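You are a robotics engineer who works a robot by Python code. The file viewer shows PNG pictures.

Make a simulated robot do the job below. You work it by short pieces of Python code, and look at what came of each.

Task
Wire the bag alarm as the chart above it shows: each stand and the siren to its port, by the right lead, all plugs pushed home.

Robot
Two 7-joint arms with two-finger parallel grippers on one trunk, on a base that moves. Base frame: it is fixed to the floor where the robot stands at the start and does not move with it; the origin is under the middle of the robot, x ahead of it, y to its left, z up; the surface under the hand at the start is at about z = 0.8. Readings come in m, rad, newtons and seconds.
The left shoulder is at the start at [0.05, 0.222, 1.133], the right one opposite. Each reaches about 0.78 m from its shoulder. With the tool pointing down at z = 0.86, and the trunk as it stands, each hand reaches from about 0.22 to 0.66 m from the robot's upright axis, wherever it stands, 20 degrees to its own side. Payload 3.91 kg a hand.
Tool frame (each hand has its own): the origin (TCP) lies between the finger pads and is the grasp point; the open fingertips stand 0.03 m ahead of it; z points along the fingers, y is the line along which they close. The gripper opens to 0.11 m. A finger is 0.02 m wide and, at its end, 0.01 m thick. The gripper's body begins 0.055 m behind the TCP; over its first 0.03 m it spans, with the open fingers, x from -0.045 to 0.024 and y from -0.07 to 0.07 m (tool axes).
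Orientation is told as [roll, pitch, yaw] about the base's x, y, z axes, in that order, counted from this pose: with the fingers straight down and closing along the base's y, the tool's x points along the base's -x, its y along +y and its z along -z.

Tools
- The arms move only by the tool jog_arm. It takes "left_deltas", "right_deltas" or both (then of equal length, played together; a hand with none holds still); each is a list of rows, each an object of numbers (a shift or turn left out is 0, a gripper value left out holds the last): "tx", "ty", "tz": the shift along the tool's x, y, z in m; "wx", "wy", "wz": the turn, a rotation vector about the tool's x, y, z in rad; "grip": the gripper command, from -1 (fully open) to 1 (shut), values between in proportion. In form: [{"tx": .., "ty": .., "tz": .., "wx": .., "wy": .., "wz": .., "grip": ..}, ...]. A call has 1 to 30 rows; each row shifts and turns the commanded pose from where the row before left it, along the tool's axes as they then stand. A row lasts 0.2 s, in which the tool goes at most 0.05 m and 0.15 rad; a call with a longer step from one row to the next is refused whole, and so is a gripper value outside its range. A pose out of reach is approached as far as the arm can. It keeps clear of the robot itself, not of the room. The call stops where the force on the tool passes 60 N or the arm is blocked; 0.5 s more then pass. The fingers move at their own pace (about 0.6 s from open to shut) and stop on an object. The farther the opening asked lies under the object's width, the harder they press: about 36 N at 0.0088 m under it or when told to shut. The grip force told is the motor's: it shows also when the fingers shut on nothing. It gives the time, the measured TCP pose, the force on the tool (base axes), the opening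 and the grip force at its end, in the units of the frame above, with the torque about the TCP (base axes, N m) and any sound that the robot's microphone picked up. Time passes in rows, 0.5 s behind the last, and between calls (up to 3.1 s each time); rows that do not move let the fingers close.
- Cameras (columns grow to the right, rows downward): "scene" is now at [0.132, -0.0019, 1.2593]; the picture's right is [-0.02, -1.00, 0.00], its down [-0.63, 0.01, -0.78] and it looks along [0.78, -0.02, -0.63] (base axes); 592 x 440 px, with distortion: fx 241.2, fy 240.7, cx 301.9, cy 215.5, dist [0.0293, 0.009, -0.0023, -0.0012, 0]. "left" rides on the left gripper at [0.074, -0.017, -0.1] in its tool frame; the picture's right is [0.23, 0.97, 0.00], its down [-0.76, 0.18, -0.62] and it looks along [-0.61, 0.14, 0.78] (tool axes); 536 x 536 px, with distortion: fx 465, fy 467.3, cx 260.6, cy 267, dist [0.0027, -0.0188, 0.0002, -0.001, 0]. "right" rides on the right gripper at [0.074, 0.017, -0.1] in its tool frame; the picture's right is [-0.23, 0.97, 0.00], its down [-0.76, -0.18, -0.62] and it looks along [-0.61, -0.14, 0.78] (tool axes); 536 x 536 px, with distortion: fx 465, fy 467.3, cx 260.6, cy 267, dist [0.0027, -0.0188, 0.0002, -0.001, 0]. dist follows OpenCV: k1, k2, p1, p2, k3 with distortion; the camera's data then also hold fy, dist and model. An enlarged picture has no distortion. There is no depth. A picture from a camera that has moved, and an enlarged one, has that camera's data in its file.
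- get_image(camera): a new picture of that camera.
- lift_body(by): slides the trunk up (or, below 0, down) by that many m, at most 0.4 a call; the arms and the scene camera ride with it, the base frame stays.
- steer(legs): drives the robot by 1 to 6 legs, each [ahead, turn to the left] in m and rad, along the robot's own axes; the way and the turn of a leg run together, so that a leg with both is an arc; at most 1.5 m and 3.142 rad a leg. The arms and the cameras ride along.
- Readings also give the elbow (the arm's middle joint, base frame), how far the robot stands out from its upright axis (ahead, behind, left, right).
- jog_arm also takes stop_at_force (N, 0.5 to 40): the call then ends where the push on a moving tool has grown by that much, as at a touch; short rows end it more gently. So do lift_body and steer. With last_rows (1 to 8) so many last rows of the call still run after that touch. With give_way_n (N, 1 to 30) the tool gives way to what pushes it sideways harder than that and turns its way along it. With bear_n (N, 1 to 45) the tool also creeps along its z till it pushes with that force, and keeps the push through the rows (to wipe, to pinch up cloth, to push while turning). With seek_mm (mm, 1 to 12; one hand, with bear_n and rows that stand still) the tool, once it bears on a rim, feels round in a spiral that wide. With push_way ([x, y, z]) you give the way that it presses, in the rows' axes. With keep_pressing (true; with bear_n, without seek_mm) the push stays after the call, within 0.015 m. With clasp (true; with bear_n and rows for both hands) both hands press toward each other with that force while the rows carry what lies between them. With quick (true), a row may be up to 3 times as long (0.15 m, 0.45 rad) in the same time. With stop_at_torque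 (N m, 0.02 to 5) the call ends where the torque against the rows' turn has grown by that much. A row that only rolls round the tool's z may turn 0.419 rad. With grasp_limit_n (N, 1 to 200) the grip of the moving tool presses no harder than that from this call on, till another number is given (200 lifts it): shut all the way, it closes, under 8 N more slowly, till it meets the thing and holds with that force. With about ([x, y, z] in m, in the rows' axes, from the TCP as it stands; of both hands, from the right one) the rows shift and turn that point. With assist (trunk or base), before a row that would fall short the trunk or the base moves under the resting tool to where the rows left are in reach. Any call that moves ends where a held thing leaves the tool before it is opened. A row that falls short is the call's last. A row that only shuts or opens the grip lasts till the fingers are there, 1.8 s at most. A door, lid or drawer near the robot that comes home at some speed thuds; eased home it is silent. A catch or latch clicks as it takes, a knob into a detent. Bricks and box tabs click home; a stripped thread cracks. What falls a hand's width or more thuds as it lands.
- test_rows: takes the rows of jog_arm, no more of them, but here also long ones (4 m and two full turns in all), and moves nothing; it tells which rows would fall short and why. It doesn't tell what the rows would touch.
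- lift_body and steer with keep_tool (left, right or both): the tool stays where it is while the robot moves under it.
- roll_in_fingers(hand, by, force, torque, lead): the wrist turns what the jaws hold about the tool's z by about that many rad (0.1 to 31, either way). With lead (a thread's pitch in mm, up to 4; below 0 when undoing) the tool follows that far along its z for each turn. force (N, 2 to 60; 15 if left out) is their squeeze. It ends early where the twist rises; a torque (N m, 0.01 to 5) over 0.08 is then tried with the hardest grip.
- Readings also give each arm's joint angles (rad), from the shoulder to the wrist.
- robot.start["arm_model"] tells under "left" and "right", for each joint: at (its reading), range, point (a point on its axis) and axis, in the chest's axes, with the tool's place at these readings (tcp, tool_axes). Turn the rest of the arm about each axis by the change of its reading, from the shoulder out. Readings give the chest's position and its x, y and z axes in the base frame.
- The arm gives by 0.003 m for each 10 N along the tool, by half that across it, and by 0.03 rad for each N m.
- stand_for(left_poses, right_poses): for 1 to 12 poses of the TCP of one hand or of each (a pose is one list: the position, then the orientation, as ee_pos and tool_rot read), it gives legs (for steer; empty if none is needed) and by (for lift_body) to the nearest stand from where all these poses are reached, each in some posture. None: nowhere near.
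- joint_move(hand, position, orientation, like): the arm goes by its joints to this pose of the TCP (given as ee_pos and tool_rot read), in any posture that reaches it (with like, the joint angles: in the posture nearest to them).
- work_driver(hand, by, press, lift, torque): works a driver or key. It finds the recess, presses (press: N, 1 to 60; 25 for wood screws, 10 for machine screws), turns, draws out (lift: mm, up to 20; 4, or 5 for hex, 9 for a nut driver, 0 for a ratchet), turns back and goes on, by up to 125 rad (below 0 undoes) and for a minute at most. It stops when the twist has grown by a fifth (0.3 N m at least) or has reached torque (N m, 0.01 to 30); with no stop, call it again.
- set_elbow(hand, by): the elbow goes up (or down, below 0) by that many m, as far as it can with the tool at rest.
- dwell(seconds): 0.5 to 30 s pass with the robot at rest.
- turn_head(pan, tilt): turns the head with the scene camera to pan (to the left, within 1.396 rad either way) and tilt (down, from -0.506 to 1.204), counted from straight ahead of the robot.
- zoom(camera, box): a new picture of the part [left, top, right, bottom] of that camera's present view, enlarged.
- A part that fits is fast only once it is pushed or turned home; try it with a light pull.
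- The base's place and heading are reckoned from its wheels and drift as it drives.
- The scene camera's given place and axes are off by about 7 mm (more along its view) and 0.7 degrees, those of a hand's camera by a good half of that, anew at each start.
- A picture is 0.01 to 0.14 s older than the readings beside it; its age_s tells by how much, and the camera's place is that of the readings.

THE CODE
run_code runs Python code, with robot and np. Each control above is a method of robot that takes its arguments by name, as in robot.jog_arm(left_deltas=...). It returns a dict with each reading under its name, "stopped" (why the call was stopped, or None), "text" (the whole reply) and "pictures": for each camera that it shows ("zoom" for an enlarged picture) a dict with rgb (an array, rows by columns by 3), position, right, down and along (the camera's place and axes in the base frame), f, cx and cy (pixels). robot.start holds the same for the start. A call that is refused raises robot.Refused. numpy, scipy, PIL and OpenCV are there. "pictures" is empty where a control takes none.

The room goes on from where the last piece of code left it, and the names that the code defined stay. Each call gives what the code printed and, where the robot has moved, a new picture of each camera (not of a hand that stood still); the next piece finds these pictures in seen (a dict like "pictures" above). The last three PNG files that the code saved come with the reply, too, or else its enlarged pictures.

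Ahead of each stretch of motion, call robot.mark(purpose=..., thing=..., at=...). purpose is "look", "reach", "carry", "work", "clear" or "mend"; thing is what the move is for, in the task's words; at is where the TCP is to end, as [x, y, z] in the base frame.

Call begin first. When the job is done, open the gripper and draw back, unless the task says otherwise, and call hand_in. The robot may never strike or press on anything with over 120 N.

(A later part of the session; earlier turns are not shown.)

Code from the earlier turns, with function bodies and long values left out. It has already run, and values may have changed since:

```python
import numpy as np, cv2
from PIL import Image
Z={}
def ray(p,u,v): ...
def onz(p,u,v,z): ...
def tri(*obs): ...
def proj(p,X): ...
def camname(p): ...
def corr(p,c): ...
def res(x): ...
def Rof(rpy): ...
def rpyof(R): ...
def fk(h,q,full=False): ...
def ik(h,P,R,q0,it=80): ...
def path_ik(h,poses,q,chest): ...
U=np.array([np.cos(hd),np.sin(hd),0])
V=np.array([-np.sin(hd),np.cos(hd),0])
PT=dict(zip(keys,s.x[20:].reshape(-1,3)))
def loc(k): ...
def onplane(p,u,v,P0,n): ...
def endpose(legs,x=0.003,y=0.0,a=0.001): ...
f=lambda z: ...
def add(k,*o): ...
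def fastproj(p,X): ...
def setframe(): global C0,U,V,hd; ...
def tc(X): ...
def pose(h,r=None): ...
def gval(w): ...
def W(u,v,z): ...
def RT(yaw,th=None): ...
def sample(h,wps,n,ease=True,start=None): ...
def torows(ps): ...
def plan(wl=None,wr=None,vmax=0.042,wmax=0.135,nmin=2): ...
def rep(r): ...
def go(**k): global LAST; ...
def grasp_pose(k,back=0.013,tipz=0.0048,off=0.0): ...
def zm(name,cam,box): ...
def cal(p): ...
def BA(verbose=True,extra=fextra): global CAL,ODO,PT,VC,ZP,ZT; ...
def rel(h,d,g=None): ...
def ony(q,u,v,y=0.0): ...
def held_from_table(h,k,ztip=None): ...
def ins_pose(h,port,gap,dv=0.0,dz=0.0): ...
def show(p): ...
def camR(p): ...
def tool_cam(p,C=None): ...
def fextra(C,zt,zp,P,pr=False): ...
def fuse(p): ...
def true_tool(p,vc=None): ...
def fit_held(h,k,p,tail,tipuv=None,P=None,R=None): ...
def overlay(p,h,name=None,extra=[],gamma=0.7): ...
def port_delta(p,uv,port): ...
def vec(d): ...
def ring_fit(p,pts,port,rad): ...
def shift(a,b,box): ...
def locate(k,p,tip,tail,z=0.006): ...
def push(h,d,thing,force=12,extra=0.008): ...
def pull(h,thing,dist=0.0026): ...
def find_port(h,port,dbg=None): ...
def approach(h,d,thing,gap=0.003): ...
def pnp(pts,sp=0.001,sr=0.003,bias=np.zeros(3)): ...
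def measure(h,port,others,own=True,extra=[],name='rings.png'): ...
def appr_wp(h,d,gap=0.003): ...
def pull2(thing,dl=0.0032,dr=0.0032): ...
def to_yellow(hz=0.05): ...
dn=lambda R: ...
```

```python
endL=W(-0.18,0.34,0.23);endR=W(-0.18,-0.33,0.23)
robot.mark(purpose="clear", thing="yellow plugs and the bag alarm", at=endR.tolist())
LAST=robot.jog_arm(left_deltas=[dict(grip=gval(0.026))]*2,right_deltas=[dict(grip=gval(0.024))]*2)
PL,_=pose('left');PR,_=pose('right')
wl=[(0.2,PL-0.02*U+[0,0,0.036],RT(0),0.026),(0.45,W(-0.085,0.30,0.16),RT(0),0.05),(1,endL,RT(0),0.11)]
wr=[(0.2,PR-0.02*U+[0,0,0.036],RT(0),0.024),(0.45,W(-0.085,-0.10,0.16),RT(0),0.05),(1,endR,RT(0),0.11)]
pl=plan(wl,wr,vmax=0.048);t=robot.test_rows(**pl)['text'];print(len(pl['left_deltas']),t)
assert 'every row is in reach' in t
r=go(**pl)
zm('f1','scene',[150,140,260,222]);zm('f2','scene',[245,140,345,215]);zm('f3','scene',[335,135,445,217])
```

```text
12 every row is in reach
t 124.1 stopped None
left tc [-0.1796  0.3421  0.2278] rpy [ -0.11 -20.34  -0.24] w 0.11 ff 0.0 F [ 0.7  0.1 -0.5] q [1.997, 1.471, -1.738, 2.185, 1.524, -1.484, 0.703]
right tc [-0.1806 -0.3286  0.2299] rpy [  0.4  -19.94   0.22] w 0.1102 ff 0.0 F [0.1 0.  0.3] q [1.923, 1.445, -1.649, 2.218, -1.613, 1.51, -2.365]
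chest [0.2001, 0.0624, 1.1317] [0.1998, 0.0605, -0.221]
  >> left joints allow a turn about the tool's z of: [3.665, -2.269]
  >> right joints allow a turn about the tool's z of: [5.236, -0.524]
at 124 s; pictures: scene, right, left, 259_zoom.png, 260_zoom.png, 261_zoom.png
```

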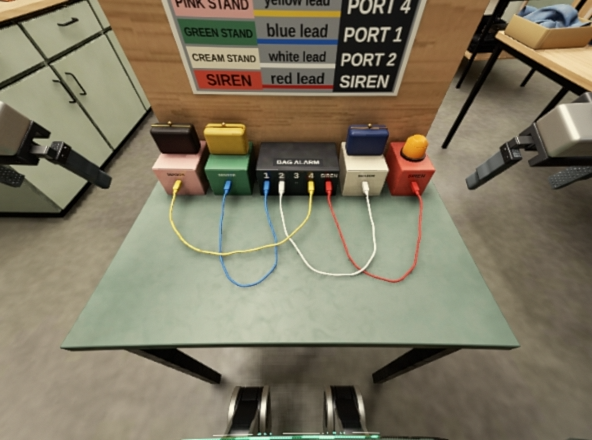

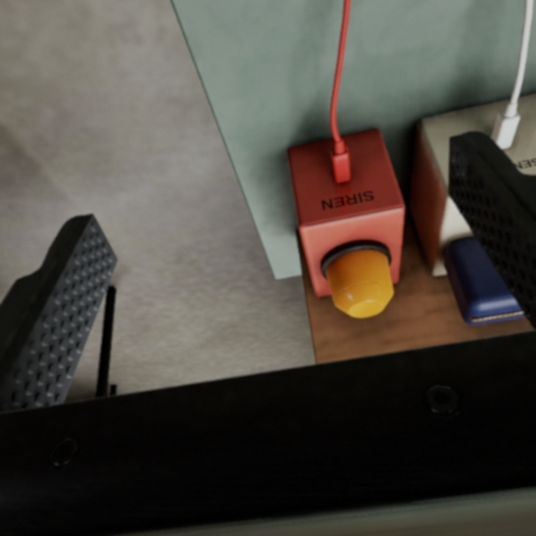

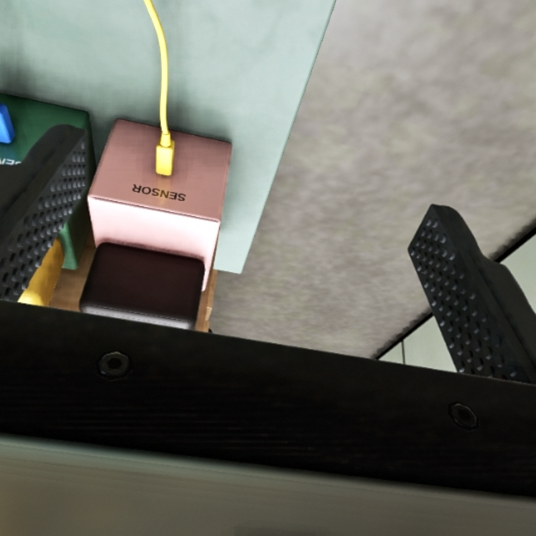

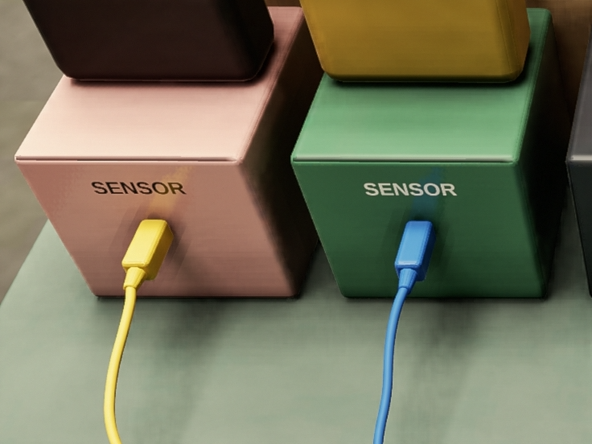

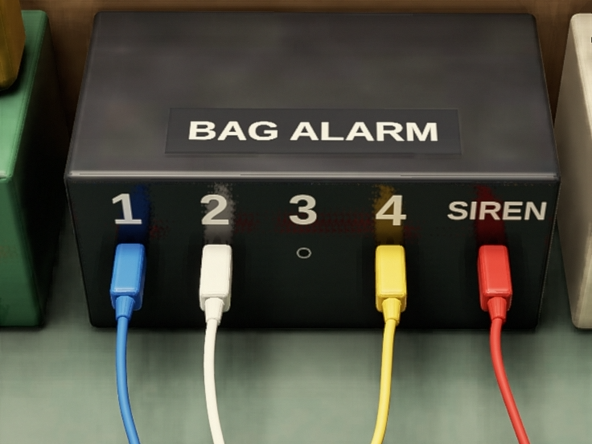

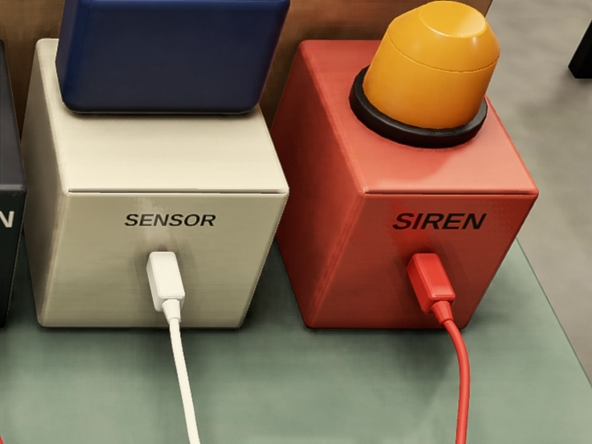

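```python
zm('f4','right',[295,120,385,210]);zm('f5','left',[120,110,210,200])
# align this scene view on the free port 3, then find each boot end along its port's axis
e=fastproj(cal(Z['f2']),PT['p3'])-np.array([304,253]);ang=e/Z['f2']['f']
for k,n,uv in [('p_pink','f1',(131,285)),('p_green','f1',(405,286)),('p1','f2',(123,315)),('p2','f2',(213,316)),('p4','f2',(391,317)),('pS','f2',(498,316)),('p_cream','f3',(173,318)),('p_siren','f3',(447,321))]:
    q=cal(Z[n]);t=tc(onz(q,*(np.array(uv)+ang*q['f']),PT[k][2]))-tc(PT[k]);print(k,'boot end mm',np.round(t*1000,1))
```

```text
p_pink boot end mm [-37.    0.1   0. ]
p_green boot end mm [-36.8   0.4  -0. ]
p1 boot end mm [-37.1   0.2   0. ]
p2 boot end mm [-37.5   0.2   0. ]
p4 boot end mm [-37.6   0.5   0. ]
pS boot end mm [-36.6   0.4   0. ]
p_cream boot end mm [-37.7   0.9   0. ]
p_siren boot end mm [-38.9   0.3   0. ]
at 124 s; pictures: 263_zoom.png, 264_zoom.png
```

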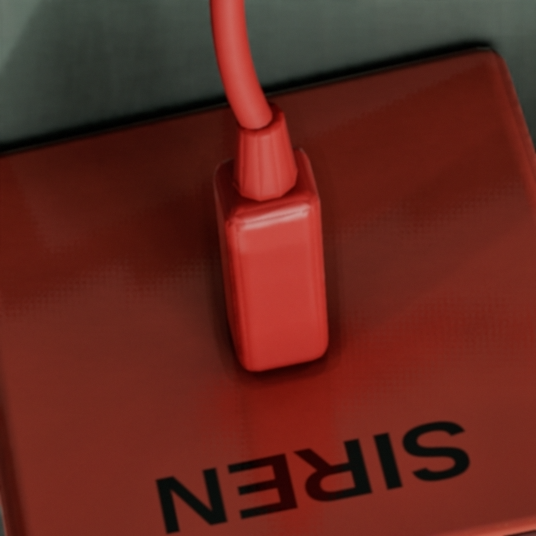

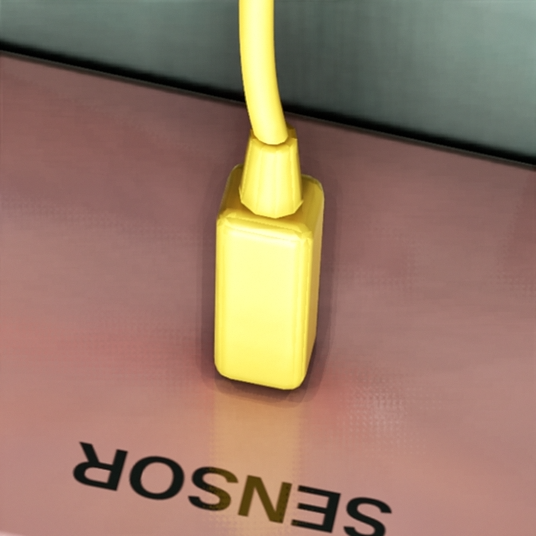

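```python
def rect(q,img,t,gv,gz):
    vv,zz=np.meshgrid(gv,gz);X=W(*t)[None,None]+vv[...,None]*V+zz[...,None]*np.array([0,0,1.])-q['position'];w=X@q['along']
    return cv2.remap(img,(q['cx']+q['f']*(X@q['right'])/w).astype(np.float32),(q['cy']+q['f']*(X@q['down'])/w).astype(np.float32),cv2.INTER_LINEAR,borderMode=cv2.BORDER_REPLICATE)
gv=np.arange(300,-301,-1)*1e-4;gz=np.arange(350,-101,-1)*1e-4;outs=[]
for port,ref,puv,cur,front,tail in [('p_siren','s2_b',(408.5,117.5),'f4',(288,367),(261,117)),('p_pink','s2_a',(197.5,112),'f5',(256,387),(272,137))]:
    qr=cal(Z[ref]);t=tc(onplane(qr,*puv,PT[port],U));A=rect(qr,Z[ref]['rgb'],t,gv,gz)
    fuse(Z[cur]);q=cal(Z[cur]);B=rect(q,Z[cur]['rgb'],tc(PT[port]),gv,gz)
    a=A[60:200,40:560,0].astype(np.float32);b=B[...,0].astype(np.float32)
    m=cv2.matchTemplate(b,a,cv2.TM_CCOEFF_NORMED);i,j=np.unravel_index(m.argmax(),m.shape);dz=-(i-60)*1e-4;dv=-(j-40)*1e-4
    Pp=PT[port]+dv*V+[0,0,dz];print(port,'match',m.max(),'shift',dv,dz)
    el=None
    o,dd=ray(q,*front);el=np.arcsin(-dd[2]);rr=0.002
    # silhouette of the rounded front top edge
    X=onz(q,*front,Pp[2]+0.006-rr+rr*np.cos(el));print('  elev',np.degrees(el),'body front gap mm',-(((X-Pp)@U)+rr-rr*np.sin(el))*1000,'boot end mm',((onz(q,*tail,Pp[2])-Pp)@U)*1000)
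    outs.append(np.hstack([A,B]))
Image.fromarray(np.vstack(outs)).save('rect.png')
zm('f6','scene',[392,168,442,205]);zm('f7','scene',[305,168,355,205])
Image.fromarray(np.hstack([Z['f7']['rgb'],Z['f6']['rgb']])).save('reds.png')
```

```text
p_siren match 0.95247966 shift -0.0007 0.0009000000000000001
  elev 40.477655719299534 body front gap mm -0.09764559703673227 boot end mm -39.915436805762454
p_pink match 0.892831 shift 0.0008 0.0012000000000000001
  elev 40.3093014951663 body front gap mm -1.4716035025403194 boot end mm -38.184020155597864
at 124 s; pictures: rect.png, reds.png
```

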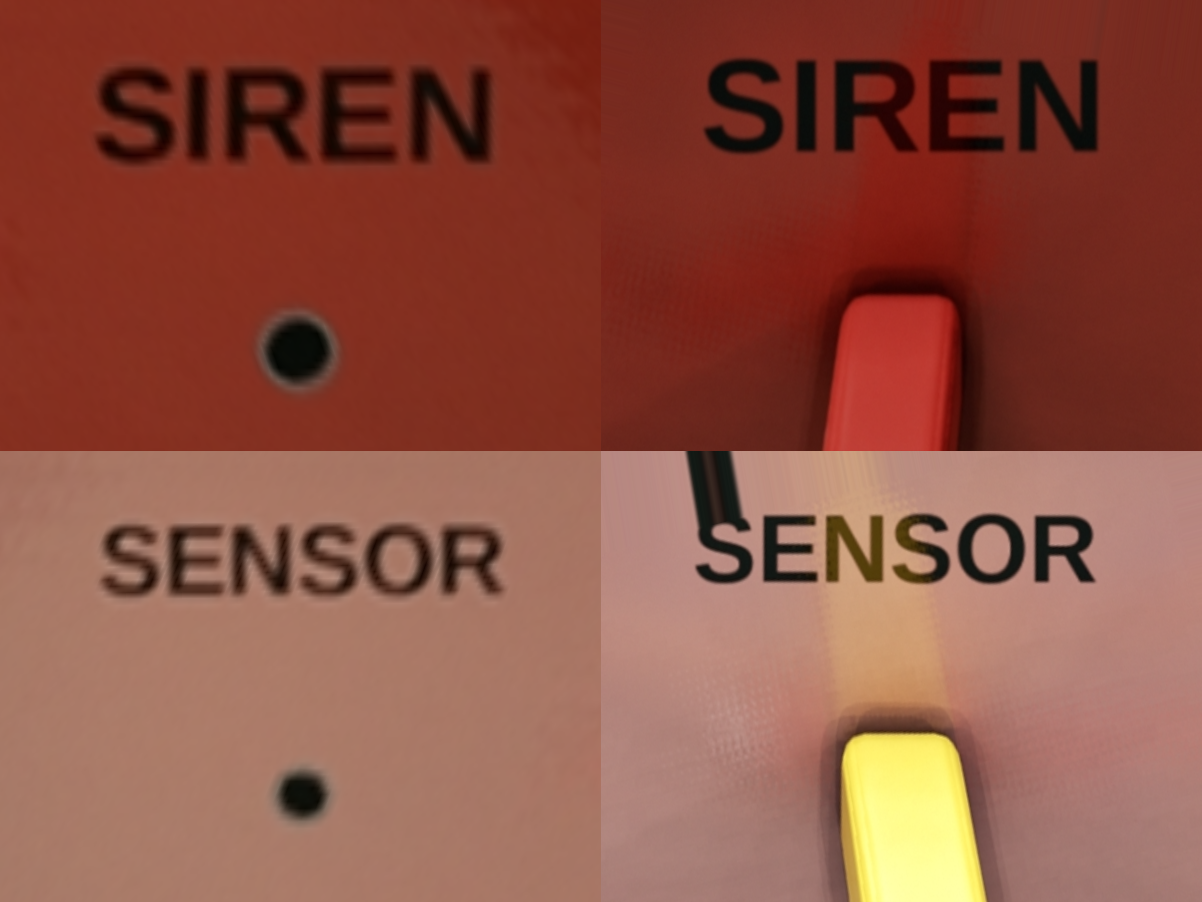

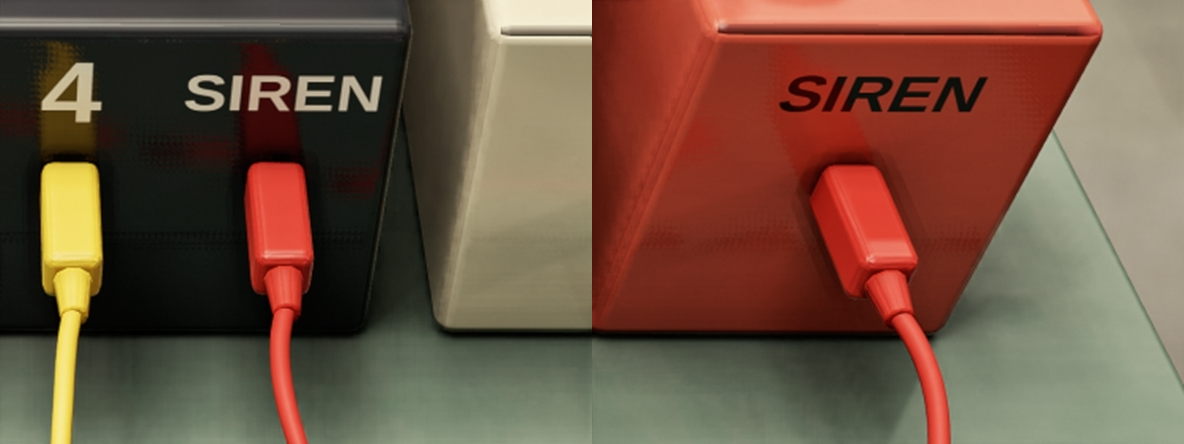

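Request:
hand_in()

```text
Handed in.
```

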